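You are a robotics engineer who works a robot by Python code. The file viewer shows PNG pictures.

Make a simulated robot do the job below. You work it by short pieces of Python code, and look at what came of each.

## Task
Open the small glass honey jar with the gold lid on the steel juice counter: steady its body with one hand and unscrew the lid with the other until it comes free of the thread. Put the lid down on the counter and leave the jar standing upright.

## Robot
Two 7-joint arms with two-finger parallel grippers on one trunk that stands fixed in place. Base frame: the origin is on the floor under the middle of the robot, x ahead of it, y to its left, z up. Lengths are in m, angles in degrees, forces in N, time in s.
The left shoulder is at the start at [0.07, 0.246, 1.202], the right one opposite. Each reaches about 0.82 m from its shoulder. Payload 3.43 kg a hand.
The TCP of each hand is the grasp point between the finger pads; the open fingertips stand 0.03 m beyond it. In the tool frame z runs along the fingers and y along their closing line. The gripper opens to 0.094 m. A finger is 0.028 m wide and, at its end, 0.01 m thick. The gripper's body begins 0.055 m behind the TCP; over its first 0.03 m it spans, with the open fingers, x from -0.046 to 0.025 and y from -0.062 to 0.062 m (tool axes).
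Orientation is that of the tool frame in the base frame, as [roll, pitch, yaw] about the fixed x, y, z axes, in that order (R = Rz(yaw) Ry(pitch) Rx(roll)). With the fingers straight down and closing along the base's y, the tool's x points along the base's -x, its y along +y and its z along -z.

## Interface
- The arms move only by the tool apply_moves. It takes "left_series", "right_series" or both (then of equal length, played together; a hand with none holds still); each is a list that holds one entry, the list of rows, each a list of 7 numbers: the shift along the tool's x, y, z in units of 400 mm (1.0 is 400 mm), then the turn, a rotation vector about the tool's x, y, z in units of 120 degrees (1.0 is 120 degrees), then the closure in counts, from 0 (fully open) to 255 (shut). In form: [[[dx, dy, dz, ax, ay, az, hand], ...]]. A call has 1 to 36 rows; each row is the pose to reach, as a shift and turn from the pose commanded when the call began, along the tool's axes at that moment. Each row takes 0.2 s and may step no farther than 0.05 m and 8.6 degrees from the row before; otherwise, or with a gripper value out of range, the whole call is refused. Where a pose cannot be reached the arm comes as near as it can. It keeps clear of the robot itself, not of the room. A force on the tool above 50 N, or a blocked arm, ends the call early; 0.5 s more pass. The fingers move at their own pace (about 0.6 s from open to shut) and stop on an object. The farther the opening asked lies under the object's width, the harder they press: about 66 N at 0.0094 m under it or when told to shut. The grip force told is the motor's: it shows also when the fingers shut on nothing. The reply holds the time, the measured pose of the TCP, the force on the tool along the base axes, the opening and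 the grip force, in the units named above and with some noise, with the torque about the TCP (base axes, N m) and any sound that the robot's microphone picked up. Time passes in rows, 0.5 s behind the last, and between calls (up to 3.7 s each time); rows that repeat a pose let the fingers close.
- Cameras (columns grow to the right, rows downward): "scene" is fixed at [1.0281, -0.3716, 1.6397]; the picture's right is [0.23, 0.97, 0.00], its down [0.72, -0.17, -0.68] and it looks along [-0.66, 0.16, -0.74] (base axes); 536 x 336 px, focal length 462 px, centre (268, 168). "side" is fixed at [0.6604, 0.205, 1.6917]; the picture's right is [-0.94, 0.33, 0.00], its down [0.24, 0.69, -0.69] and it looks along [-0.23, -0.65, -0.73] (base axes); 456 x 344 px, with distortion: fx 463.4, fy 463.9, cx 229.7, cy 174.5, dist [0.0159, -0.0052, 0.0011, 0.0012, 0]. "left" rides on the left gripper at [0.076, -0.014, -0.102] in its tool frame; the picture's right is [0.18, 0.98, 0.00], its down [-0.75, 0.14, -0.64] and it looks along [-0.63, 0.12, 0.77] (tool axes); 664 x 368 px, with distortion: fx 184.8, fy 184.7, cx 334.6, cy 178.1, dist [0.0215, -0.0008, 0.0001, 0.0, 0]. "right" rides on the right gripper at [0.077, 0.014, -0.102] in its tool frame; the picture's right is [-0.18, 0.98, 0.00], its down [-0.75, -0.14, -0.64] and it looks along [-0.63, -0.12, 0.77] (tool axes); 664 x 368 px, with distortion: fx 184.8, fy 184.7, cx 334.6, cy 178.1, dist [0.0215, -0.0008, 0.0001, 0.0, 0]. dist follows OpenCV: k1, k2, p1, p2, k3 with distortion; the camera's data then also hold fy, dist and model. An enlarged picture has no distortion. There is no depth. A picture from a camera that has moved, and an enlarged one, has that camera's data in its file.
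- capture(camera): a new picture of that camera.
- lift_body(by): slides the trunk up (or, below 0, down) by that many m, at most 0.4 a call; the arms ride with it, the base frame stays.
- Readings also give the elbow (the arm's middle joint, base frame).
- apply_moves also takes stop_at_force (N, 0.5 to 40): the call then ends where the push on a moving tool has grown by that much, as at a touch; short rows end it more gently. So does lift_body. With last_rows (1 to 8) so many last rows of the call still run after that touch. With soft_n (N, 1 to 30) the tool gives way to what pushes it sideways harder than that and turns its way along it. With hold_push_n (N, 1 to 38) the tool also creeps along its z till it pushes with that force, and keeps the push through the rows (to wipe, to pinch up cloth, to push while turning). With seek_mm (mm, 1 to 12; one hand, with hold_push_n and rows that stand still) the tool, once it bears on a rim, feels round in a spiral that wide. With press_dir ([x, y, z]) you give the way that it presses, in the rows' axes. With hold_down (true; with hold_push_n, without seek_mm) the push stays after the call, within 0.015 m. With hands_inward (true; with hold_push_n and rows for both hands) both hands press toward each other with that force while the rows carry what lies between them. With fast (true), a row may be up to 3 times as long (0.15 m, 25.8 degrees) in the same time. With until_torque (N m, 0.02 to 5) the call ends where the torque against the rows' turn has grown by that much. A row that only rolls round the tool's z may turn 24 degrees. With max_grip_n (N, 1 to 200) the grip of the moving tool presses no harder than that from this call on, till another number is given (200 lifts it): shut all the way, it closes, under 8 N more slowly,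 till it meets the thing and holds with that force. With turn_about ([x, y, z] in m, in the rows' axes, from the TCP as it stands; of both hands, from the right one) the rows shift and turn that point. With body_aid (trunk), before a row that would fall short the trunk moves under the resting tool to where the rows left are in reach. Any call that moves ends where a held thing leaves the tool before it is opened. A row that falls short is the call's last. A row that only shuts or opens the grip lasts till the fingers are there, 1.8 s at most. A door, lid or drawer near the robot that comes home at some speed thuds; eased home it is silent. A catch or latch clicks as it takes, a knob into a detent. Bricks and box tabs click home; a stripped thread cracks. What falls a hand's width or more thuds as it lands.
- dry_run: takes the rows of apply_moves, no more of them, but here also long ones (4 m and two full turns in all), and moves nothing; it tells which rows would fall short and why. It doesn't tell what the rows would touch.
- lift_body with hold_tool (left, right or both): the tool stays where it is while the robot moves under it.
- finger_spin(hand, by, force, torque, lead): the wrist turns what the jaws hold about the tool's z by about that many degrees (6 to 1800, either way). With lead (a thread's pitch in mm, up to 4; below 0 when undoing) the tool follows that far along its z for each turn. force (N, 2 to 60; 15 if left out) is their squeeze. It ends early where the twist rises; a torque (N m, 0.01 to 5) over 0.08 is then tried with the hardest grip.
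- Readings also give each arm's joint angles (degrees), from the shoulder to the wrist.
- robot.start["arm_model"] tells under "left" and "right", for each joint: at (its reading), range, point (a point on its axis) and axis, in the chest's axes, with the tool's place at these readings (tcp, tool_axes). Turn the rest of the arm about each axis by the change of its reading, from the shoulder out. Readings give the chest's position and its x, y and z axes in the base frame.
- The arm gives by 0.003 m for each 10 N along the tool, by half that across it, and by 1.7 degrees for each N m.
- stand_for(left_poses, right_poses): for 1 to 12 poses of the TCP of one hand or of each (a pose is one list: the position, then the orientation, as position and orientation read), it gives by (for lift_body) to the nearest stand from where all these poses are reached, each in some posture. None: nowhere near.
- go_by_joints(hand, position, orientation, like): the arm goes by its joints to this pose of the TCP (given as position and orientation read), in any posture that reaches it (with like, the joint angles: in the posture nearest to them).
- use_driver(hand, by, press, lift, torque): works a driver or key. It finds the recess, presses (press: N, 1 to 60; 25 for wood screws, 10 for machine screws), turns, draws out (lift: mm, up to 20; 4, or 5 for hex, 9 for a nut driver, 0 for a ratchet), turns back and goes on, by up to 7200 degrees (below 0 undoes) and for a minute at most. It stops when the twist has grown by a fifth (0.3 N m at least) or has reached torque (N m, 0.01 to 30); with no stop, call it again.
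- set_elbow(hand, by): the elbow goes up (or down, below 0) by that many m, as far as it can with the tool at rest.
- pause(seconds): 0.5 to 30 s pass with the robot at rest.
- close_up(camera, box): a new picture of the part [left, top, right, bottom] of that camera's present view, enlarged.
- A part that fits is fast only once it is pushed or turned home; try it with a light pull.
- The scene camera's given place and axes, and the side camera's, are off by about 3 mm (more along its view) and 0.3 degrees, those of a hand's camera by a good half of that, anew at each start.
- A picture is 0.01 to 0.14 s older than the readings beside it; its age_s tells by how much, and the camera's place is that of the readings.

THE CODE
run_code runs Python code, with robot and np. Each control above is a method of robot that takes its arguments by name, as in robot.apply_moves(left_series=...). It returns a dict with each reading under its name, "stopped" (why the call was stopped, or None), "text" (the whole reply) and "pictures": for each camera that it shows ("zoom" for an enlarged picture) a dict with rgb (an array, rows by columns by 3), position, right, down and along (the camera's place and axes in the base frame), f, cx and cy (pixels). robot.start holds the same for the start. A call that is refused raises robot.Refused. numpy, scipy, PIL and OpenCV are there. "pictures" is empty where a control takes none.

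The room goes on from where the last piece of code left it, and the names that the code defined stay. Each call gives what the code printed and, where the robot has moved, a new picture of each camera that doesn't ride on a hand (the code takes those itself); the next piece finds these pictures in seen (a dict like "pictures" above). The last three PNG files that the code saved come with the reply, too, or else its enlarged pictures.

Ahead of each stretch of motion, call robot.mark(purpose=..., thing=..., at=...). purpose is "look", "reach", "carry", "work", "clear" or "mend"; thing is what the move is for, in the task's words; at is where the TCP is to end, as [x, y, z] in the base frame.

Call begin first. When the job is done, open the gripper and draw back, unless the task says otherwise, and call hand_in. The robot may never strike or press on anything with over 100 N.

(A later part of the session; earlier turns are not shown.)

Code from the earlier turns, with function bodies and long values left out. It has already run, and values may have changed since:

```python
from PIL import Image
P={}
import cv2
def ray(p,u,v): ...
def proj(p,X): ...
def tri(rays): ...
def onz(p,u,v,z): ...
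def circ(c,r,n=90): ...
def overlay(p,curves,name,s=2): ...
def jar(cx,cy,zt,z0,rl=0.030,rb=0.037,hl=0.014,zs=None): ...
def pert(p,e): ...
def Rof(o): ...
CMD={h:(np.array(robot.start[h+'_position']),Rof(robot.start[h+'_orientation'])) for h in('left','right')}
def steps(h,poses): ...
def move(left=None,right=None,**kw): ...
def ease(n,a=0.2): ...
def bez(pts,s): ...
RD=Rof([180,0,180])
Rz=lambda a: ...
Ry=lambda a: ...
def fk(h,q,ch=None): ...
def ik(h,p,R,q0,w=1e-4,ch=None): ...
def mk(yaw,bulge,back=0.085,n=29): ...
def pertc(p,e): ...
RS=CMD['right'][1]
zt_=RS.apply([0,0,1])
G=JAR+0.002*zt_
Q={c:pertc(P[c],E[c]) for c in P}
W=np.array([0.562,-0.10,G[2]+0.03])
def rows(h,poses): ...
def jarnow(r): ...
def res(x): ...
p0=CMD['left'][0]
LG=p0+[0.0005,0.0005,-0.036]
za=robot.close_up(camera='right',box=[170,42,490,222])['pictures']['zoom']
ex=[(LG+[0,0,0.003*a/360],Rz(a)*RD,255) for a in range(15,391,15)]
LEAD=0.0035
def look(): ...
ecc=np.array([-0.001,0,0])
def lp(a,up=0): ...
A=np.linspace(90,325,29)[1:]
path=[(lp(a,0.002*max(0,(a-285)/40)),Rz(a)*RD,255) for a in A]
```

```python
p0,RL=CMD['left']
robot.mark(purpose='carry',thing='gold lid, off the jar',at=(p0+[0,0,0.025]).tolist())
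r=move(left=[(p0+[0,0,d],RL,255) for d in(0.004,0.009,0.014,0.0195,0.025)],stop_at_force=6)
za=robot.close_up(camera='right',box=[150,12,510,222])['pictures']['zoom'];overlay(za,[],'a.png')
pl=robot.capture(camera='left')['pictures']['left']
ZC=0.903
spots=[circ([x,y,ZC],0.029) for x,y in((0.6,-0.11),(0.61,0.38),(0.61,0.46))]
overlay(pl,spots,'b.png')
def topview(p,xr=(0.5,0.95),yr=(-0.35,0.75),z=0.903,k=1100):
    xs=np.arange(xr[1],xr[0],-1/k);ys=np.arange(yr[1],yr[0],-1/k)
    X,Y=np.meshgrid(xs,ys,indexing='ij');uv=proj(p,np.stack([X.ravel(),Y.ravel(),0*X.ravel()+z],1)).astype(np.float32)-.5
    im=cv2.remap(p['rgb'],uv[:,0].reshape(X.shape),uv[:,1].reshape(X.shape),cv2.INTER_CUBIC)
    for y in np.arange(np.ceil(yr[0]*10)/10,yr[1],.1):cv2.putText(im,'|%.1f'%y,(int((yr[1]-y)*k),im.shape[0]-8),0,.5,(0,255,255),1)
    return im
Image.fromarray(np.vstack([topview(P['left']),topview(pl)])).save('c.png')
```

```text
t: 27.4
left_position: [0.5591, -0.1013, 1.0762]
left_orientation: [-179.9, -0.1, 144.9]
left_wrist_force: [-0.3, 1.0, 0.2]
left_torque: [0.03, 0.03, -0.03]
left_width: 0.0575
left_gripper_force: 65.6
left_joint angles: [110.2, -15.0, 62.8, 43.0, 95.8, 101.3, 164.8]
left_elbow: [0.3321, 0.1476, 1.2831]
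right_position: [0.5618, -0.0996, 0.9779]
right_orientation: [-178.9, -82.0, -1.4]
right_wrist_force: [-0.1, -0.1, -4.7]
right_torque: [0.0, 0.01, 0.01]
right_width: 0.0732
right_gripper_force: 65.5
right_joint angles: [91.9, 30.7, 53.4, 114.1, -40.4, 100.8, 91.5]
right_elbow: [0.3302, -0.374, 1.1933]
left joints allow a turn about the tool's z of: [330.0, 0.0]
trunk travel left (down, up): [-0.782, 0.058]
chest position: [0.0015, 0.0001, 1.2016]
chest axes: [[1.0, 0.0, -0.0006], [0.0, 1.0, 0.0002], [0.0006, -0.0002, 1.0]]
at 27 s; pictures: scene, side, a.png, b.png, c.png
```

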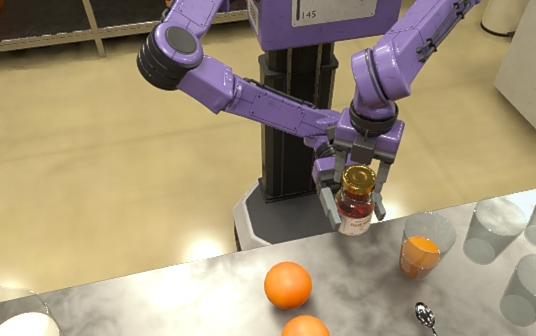

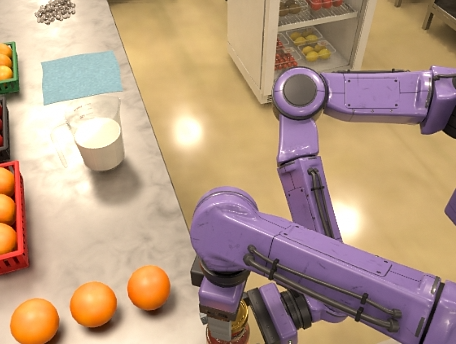

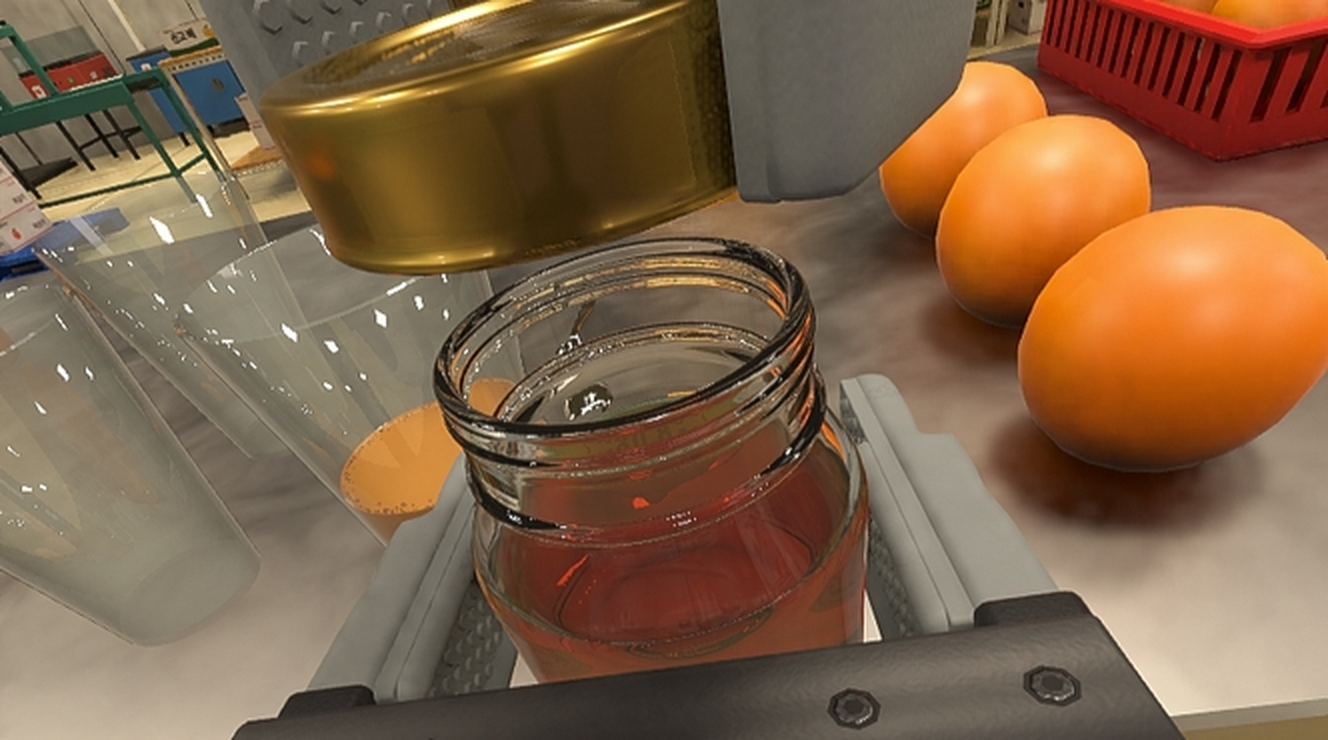

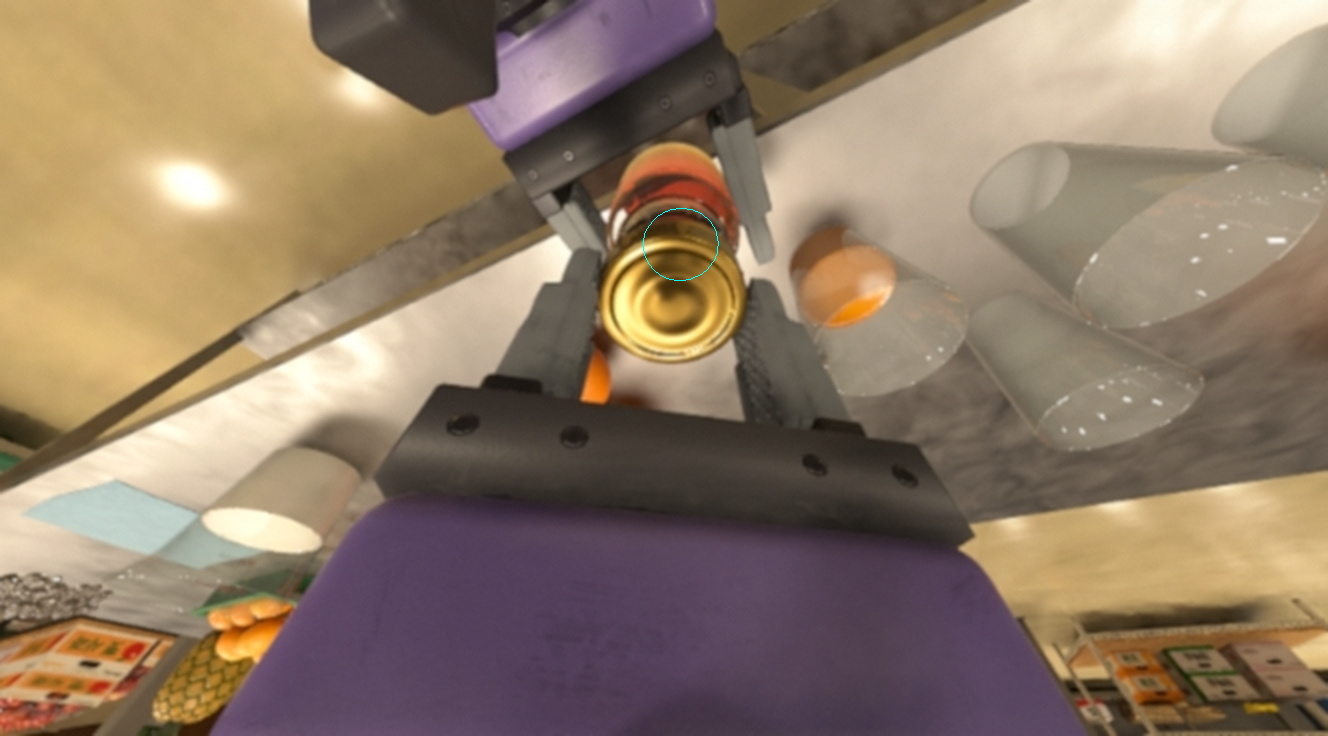

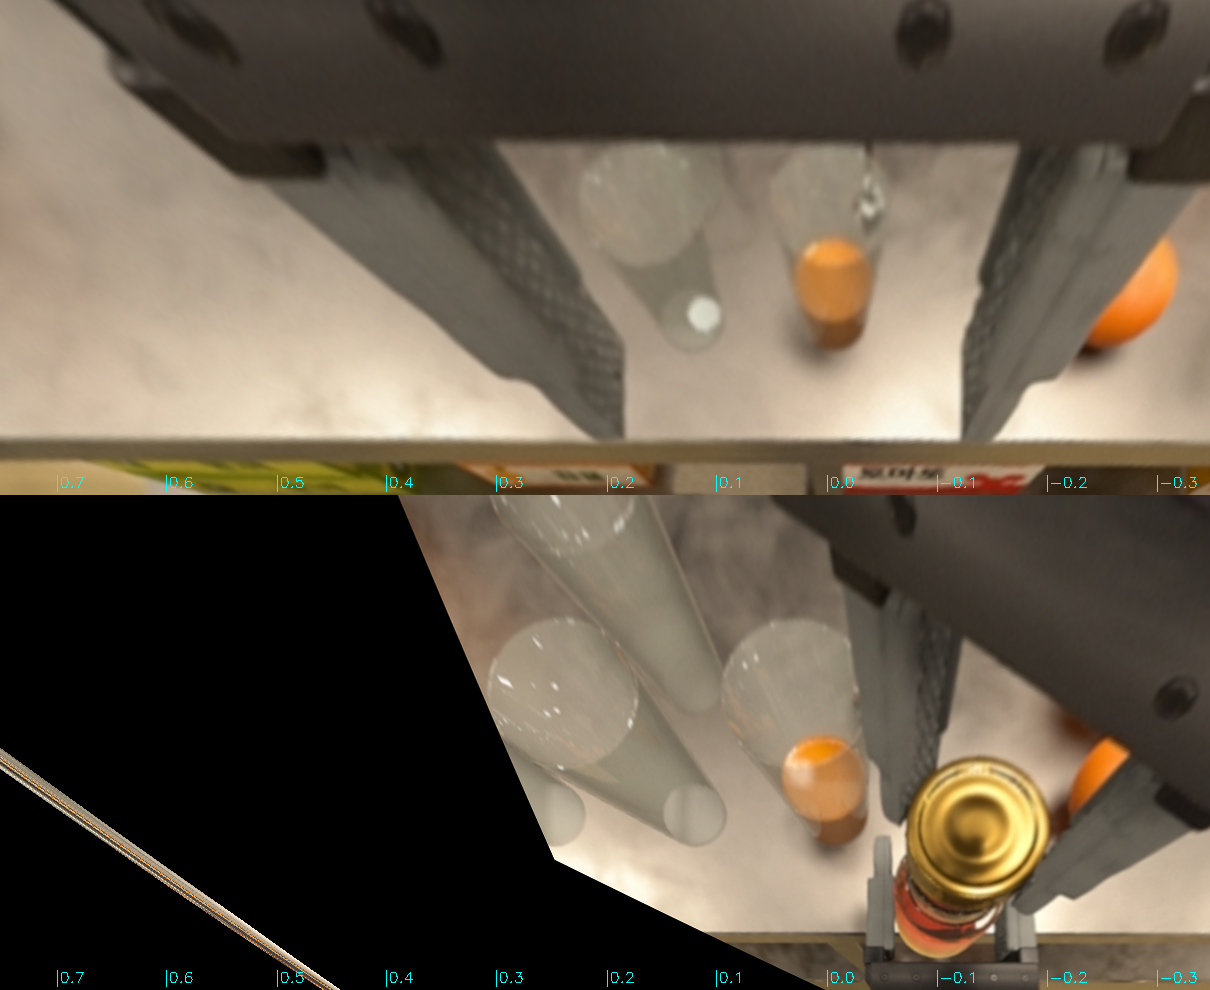

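```python
print('orange thing',onz(Q['right'],645,218,0.93))
l0,RL=CMD['left'];LS=np.array([0.615,0.39,0.944])
n=24
BACK=[W,[0.555,-0.2,W[2]],[0.54,-0.33,W[2]],[0.53,-0.42,W[2]],G+[0,0,0.04],G+[0,0,0.006]]
pr_=[(bez(BACK,s),RS,255) for s in ease(n,.4)]
pl_=[(bez([l0,l0+[0,0.12,0.015],[0.56,0.38,1.09],LS+[0,0,0.12],LS],s),RL,255) for s in ease(n,.4)]
gl=np.array([[0.66,-0.008],[0.66,0.12],[0.66,0.25]])
print([(round(np.linalg.norm(gl-p[:2],axis=1).min(),3),round(p[2],3)) for p,_,_ in pl_[::2]])
d=robot.dry_run(left_series=rows('left',pl_+[(LS-[0,0,0.015],RL,255)]),right_series=rows('right',pr_+[(G,RS,255)]))['text'];print(d,steps('left',pl_),steps('right',pr_))
assert 'every row is in reach' in d
robot.mark(purpose='carry',thing='gold lid to the counter, and honey jar back to its place',at=[0.615,0.39,0.934])
r=move(left=pl_,right=pr_)
pl=robot.capture(camera='left')['pictures']['left'];overlay(pl,[],'a.png')
```

```text
orange thing [0.94039456 0.43705027 0.93      ]
[(np.float64(0.135), np.float64(1.076)), (np.float64(0.125), np.float64(1.078)), (np.float64(0.107), np.float64(1.08)), (np.float64(0.102), np.float64(1.083)), (np.float64(0.096), np.float64(1.084)), (np.float64(0.094), np.float64(1.079)), (np.float64(0.093), np.float64(1.066)), (np.float64(0.125), np.float64(1.043)), (np.float64(0.142), np.float64(1.013)), (np.float64(0.146), np.float64(0.983)), (np.float64(0.147), np.float64(0.959)), (np.float64(0.147), np.float64(0.946))]
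every row is in reach (np.float64(0.05420413349191352), np.float64(0.0)) (np.float64(0.0334037305977826), np.float64(0.0))
Traceback (most recent call last):
  File "code21", line 13, in <module>
    r=move(left=pl_,right=pr_)
  File "code6", line 21, in move
    r=robot.apply_moves(**a,**kw)
Refused: row 9 steps farther than a row can; nothing moved
at 27 s; pictures: scene, side
```

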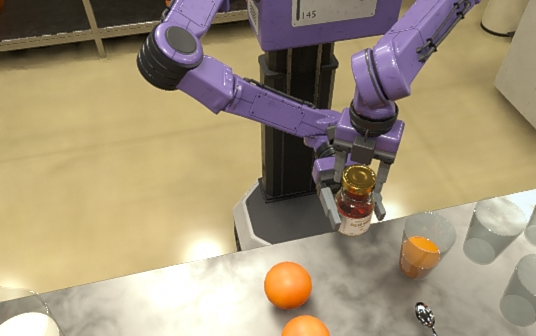

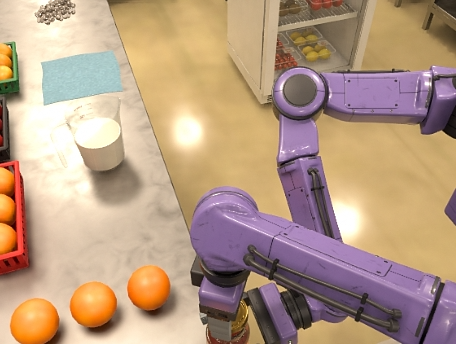

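```python
n=26
pr_=[(bez(BACK,s),RS,255) for s in ease(n,.4)]
pl_=[(bez([l0,l0+[0,0.12,0.015],[0.56,0.38,1.09],LS+[0,0,0.12],LS],s),RL,255) for s in ease(n,.3)]
print(steps('left',pl_),steps('right',pr_))
robot.mark(purpose='carry',thing='gold lid to the counter, and honey jar back to its place',at=[0.615,0.39,0.934])
r=move(left=pl_,right=pr_)
pl=robot.capture(camera='left')['pictures']['left'];overlay(pl,[],'a.png')
```

```text
(np.float64(0.044808839083192754), np.float64(0.0)) (np.float64(0.030709589408616615), np.float64(0.0))
t: 33.0
left_position: [0.6138, 0.3906, 0.9438]
left_orientation: [-179.9, -0.1, 144.9]
left_wrist_force: [0.2, -0.4, 0.3]
left_torque: [-0.01, 0.03, -0.05]
left_width: 0.0575
left_gripper_force: 65.6
left_joint angles: [105.1, 42.0, 48.3, 61.8, 92.9, 81.7, 132.4]
left_elbow: [0.2955, 0.4193, 1.2406]
right_position: [0.6583, -0.4156, 0.9541]
right_orientation: [-178.8, -81.9, -1.5]
right_wrist_force: [-1.0, 0.1, -4.5]
right_torque: [0.0, -0.02, 0.05]
right_width: 0.0732
right_gripper_force: 65.6
right_joint angles: [98.2, 61.4, 40.8, 89.5, -57.0, 46.7, 139.3]
right_elbow: [0.2283, -0.4903, 1.2032]
left joints allow a turn about the tool's z of: [300.0, -40.0]
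right joints allow a turn about the tool's z of: [40.0, -360.0]
trunk travel left (down, up): [-0.782, 0.058]
chest position: [0.0017, -0.0002, 1.2014]
chest axes: [[1.0, 0.0, -0.0008], [0.0, 1.0, 0.0004], [0.0008, -0.0004, 1.0]]
at 33 s; pictures: scene, side, a.png
```

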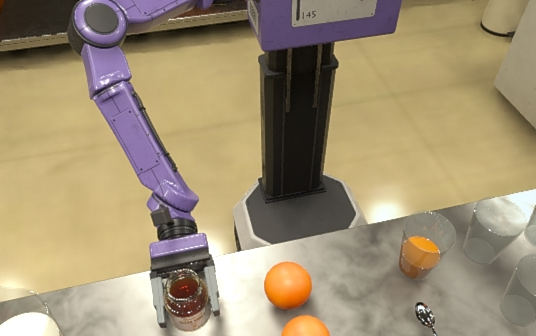

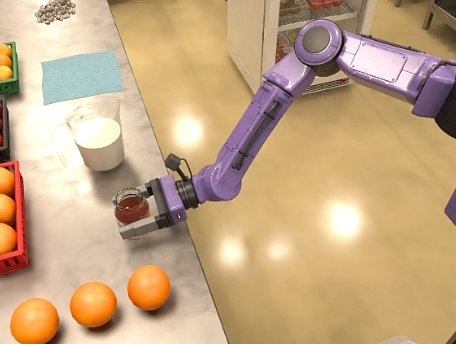

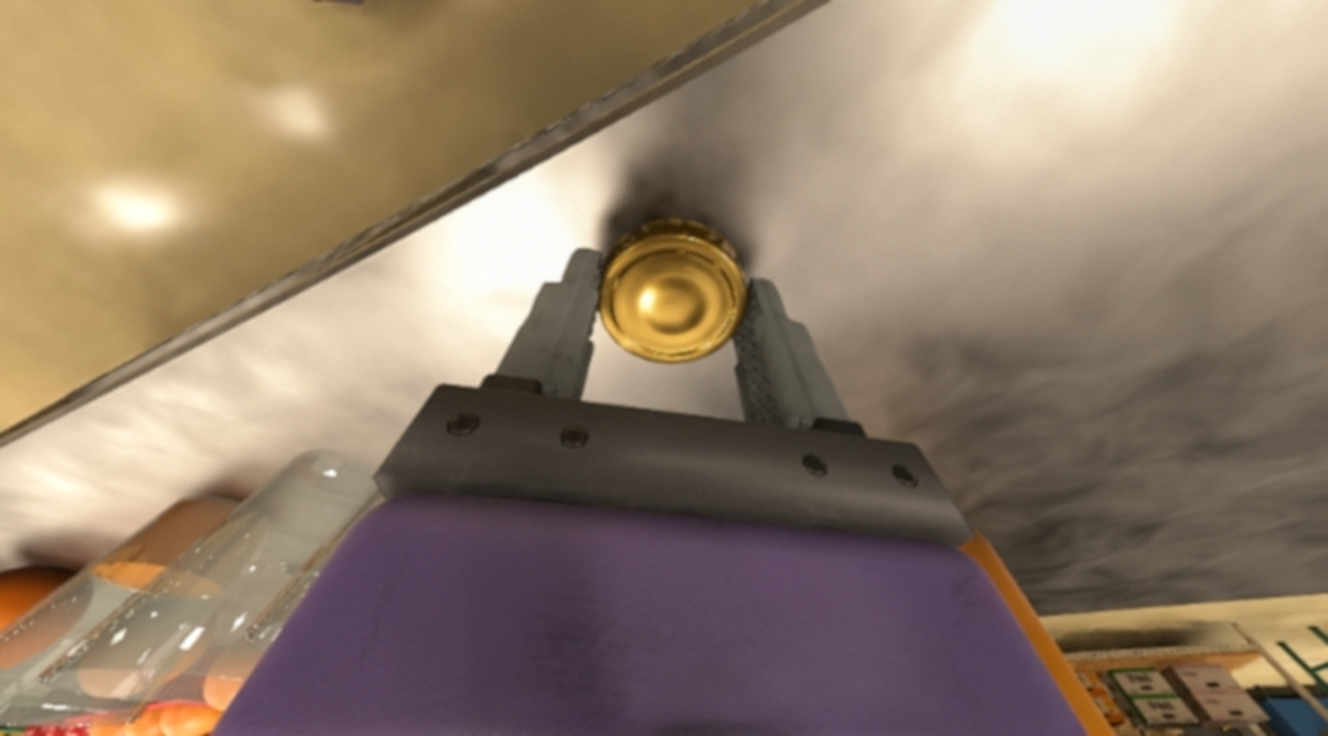

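```python
robot.mark(purpose='carry',thing='gold lid: set down on the counter',at=[0.615,0.39,0.933])
r=move(left=[(LS-[0,0,d],RL,255) for d in(.003,.006,.008,.0095,.011,.0125,.014,.0155)],stop_at_force=3)
robot.mark(purpose='carry',thing='honey jar: stand upright on the counter',at=G.tolist())
r=move(right=[(G+[0,0,d],RS,255) for d in(.004,.002,.0005,-.0005)],stop_at_force=6)
```

```text
t: 35.5
left_position: [0.6151, 0.3892, 0.9311]
left_orientation: [180.0, -0.1, 144.9]
left_wrist_force: [0.5, -0.4, 0.9]
left_torque: [0.05, -0.03, 0.0]
left_width: 0.0575
left_gripper_force: 66.0
left_joint angles: [103.3, 41.5, 48.6, 61.0, 93.2, 80.2, 132.8]
left_elbow: [0.2987, 0.423, 1.234]
right_position: [0.6583, -0.4156, 0.954]
right_orientation: [-178.8, -81.9, -1.5]
right_wrist_force: [-0.7, -0.5, -4.0]
right_torque: [0.01, -0.04, 0.0]
right_width: 0.0732
right_gripper_force: 66.4
right_joint angles: [98.3, 61.4, 40.8, 89.5, -57.0, 46.7, 139.3]
right_elbow: [0.2283, -0.4903, 1.2032]
left joints allow a turn about the tool's z of: [300.0, -40.0]
trunk travel left (down, up): [-0.782, 0.058]
chest position: [0.0016, -0.0003, 1.2013]
chest axes: [[1.0, 0.0, -0.0007], [0.0, 1.0, 0.0005], [0.0007, -0.0005, 1.0]]
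stopped in row 8 (left hand): the force on the tool changed by as much as was asked; the commanded pose now lies on the row's line, as far along as the tool got
t: 37.0
left_position: [0.6149, 0.3898, 0.9311]
left_orientation: [180.0, -0.1, 144.9]
left_wrist_force: [0.5, -0.9, 1.6]
left_torque: [0.03, -0.03, -0.01]
left_width: 0.0575
left_gripper_force: 66.0
left_joint angles: [103.4, 41.6, 48.6, 61.1, 93.2, 80.2, 132.8]
left_elbow: [0.2978, 0.423, 1.2347]
right_position: [0.6579, -0.4171, 0.9471]
right_orientation: [-178.9, -82.0, -1.4]
right_wrist_force: [-0.1, 0.0, -4.6]
right_torque: [0.05, -0.02, 0.04]
right_width: 0.0732
right_gripper_force: 65.9
right_joint angles: [97.2, 60.6, 40.9, 88.6, -57.7, 47.4, 140.1]
right_elbow: [0.232, -0.4914, 1.1968]
right joints allow a turn about the tool's z of: [40.0, -360.0]
trunk travel left (down, up): [-0.782, 0.058]
chest position: [0.0015, -0.0003, 1.2014]
chest axes: [[1.0, 0.0, -0.0006], [0.0, 1.0, 0.0005], [0.0006, -0.0005, 1.0]]
at 37 s; pictures: scene, side
```

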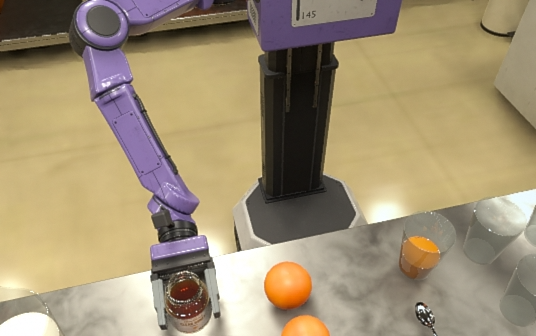

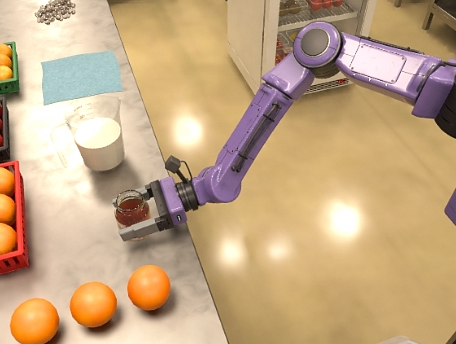

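```python
robot.mark(purpose='carry',thing='honey jar: stand upright on the counter',at=(G-[0,0,0.002]).tolist())
r=move(right=[(G+[0,0,d],RS,255) for d in(-.0015,-.0025,-.0032)],stop_at_force=4)
```

```text
t: 38.3
left_position: [0.6145, 0.3901, 0.9311]
left_orientation: [180.0, -0.1, 144.9]
left_wrist_force: [-0.2, 0.5, 0.4]
left_torque: [0.02, -0.01, 0.03]
left_width: 0.0575
left_gripper_force: 66.3
left_joint angles: [103.4, 41.6, 48.6, 61.1, 93.2, 80.2, 132.8]
left_elbow: [0.303, 0.4212, 1.2357]
right_position: [0.6576, -0.417, 0.947]
right_orientation: [-179.0, -81.9, -1.5]
right_wrist_force: [0.5, 0.0, -1.1]
right_torque: [0.01, 0.07, -0.04]
right_width: 0.0732
right_gripper_force: 65.8
right_joint angles: [97.2, 60.6, 40.8, 88.6, -57.5, 47.2, 140.1]
right_elbow: [0.232, -0.4914, 1.1968]
right joints allow a turn about the tool's z of: [40.0, -360.0]
trunk travel left (down, up): [-0.782, 0.058]
chest position: [0.0011, 0.0001, 1.2013]
chest axes: [[1.0, 0.0001, -0.0002], [-0.0001, 1.0, 0.0001], [0.0002, -0.0001, 1.0]]
stopped in row 3 (right hand): the force on the tool changed by as much as was asked; the commanded pose now lies on the row's line, as far along as the tool got
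at 38 s; pictures: scene, side
```

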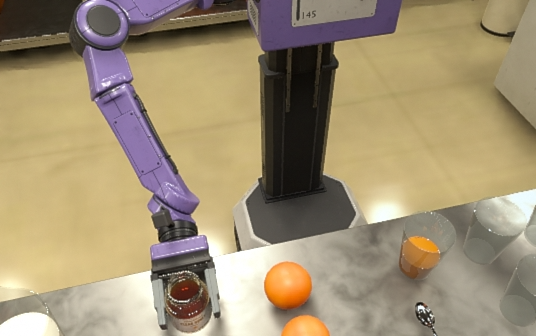

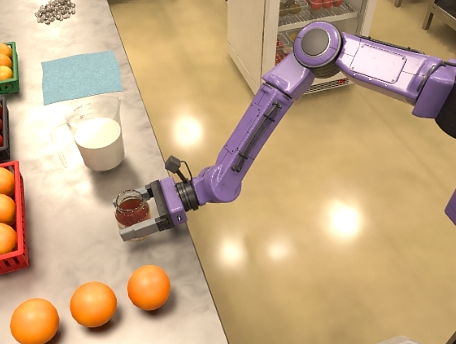

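```python
l0,Rl=CMD['left'];r0,Rr=CMD['right']
le=l0+[-0.06,0,0.14];re=r0+[-0.125,0,0.055]
S=ease(9,.35)
pl_=[(l0,Rl,0)]+[(bez([l0,l0+[0,0,0.08],le],s),Rl,0) for s in S]
pr_=[(r0,Rr,0)]+[(bez([r0,r0-0.07*zt_+[0,0,0.005],re],s),Rr,0) for s in S]
d=robot.dry_run(left_series=rows('left',pl_),right_series=rows('right',pr_))['text'];print(d)
assert 'every row is in reach' in d
robot.mark(purpose='clear',thing='honey jar and gold lid',at=re.tolist())
r=move(left=pl_,right=pr_)
pl=robot.capture(camera='left')['pictures']['left'];overlay(pl,[],'a.png')
pr=robot.capture(camera='right')['pictures']['right'];overlay(pr,[],'b.png')
z=robot.close_up(camera='side',box=[92,175,172,255])['pictures']['zoom'];overlay(z,[],'c.png')
```

```text
every row is in reach
t: 41.7
left_position: [0.5539, 0.3889, 1.0701]
left_orientation: [-179.9, -0.1, 144.9]
left_wrist_force: [-0.2, -0.3, -0.6]
left_torque: [0.0, -0.02, 0.01]
left_width: 0.0934
left_gripper_force: 0.0
left_joint angles: [129.3, 53.2, 43.1, 82.7, 85.0, 96.4, 133.7]
left_elbow: [0.2308, 0.4661, 1.3059]
right_position: [0.5323, -0.4174, 1.0024]
right_orientation: [-178.9, -81.9, -1.2]
right_wrist_force: [0.2, -0.3, -0.6]
right_torque: [0.0, -0.01, -0.02]
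right_width: 0.094
right_gripper_force: 0.0
right_joint angles: [111.6, 96.3, 38.6, 119.9, -53.2, 37.2, 114.5]
right_elbow: [0.0684, -0.5371, 1.1746]
left joints allow a turn about the tool's z of: [300.0, -40.0]
right joints allow a turn about the tool's z of: [170.0, -290.0]
trunk travel left (down, up): [-0.782, 0.058]
chest position: [0.0007, 0.0, 1.2019]
chest axes: [[1.0, 0.0, -0.0002], [0.0, 1.0, 0.0001], [0.0002, -0.0001, 1.0]]
at 42 s; pictures: scene, side, a.png, b.png, c.png
```

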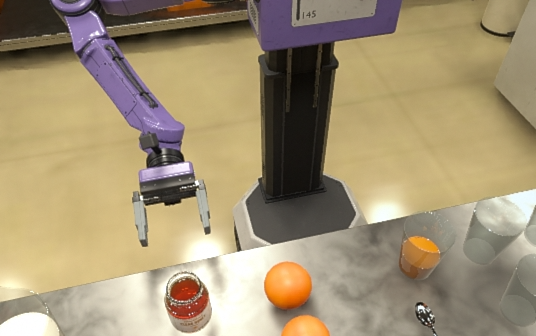

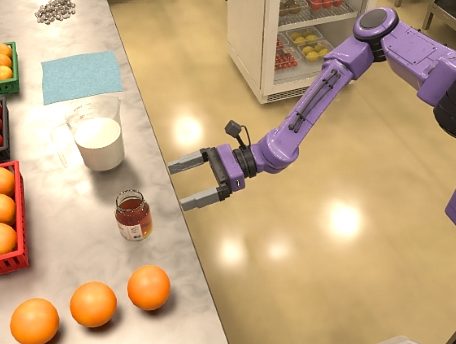

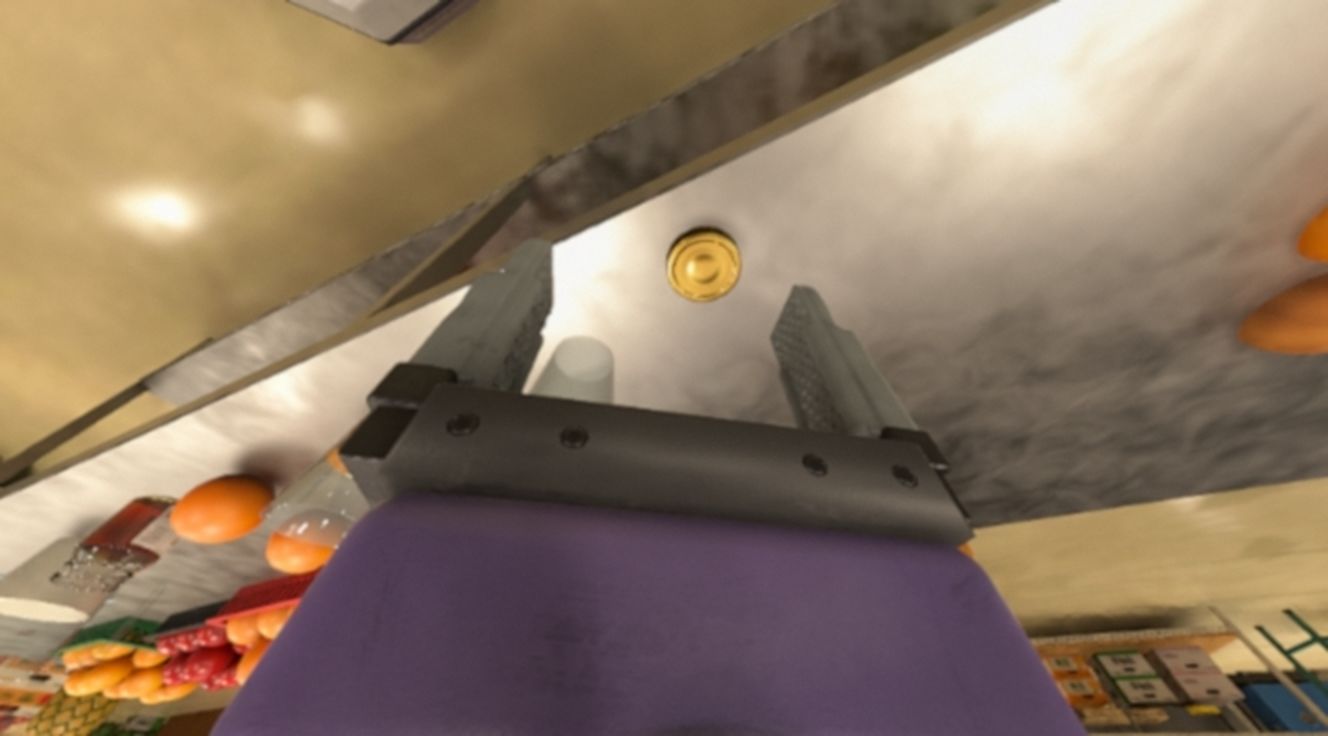

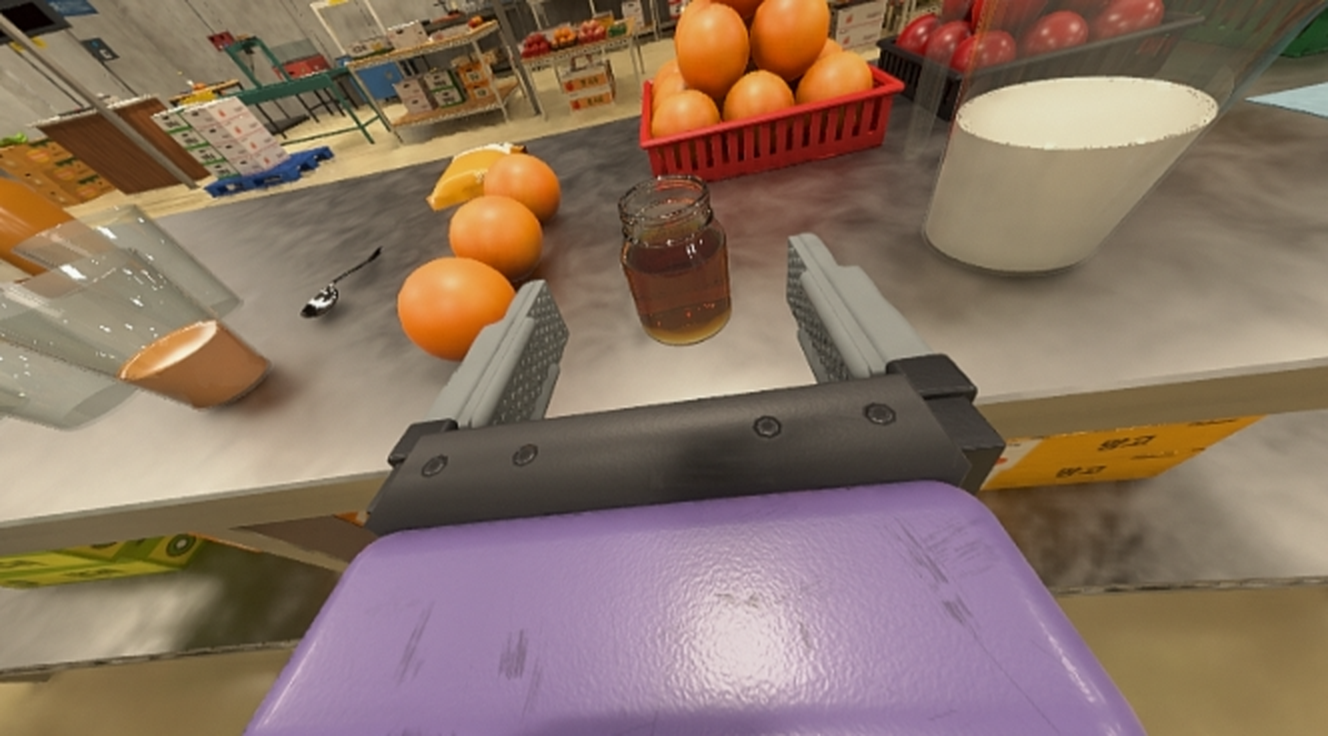

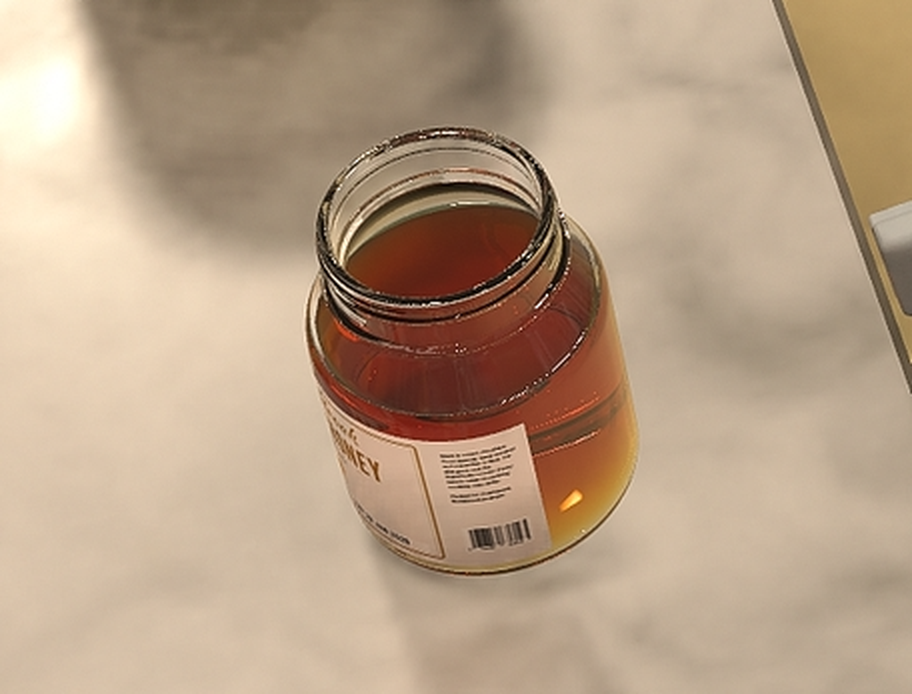

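Request:
hand_in()

```text
Handed in.
```

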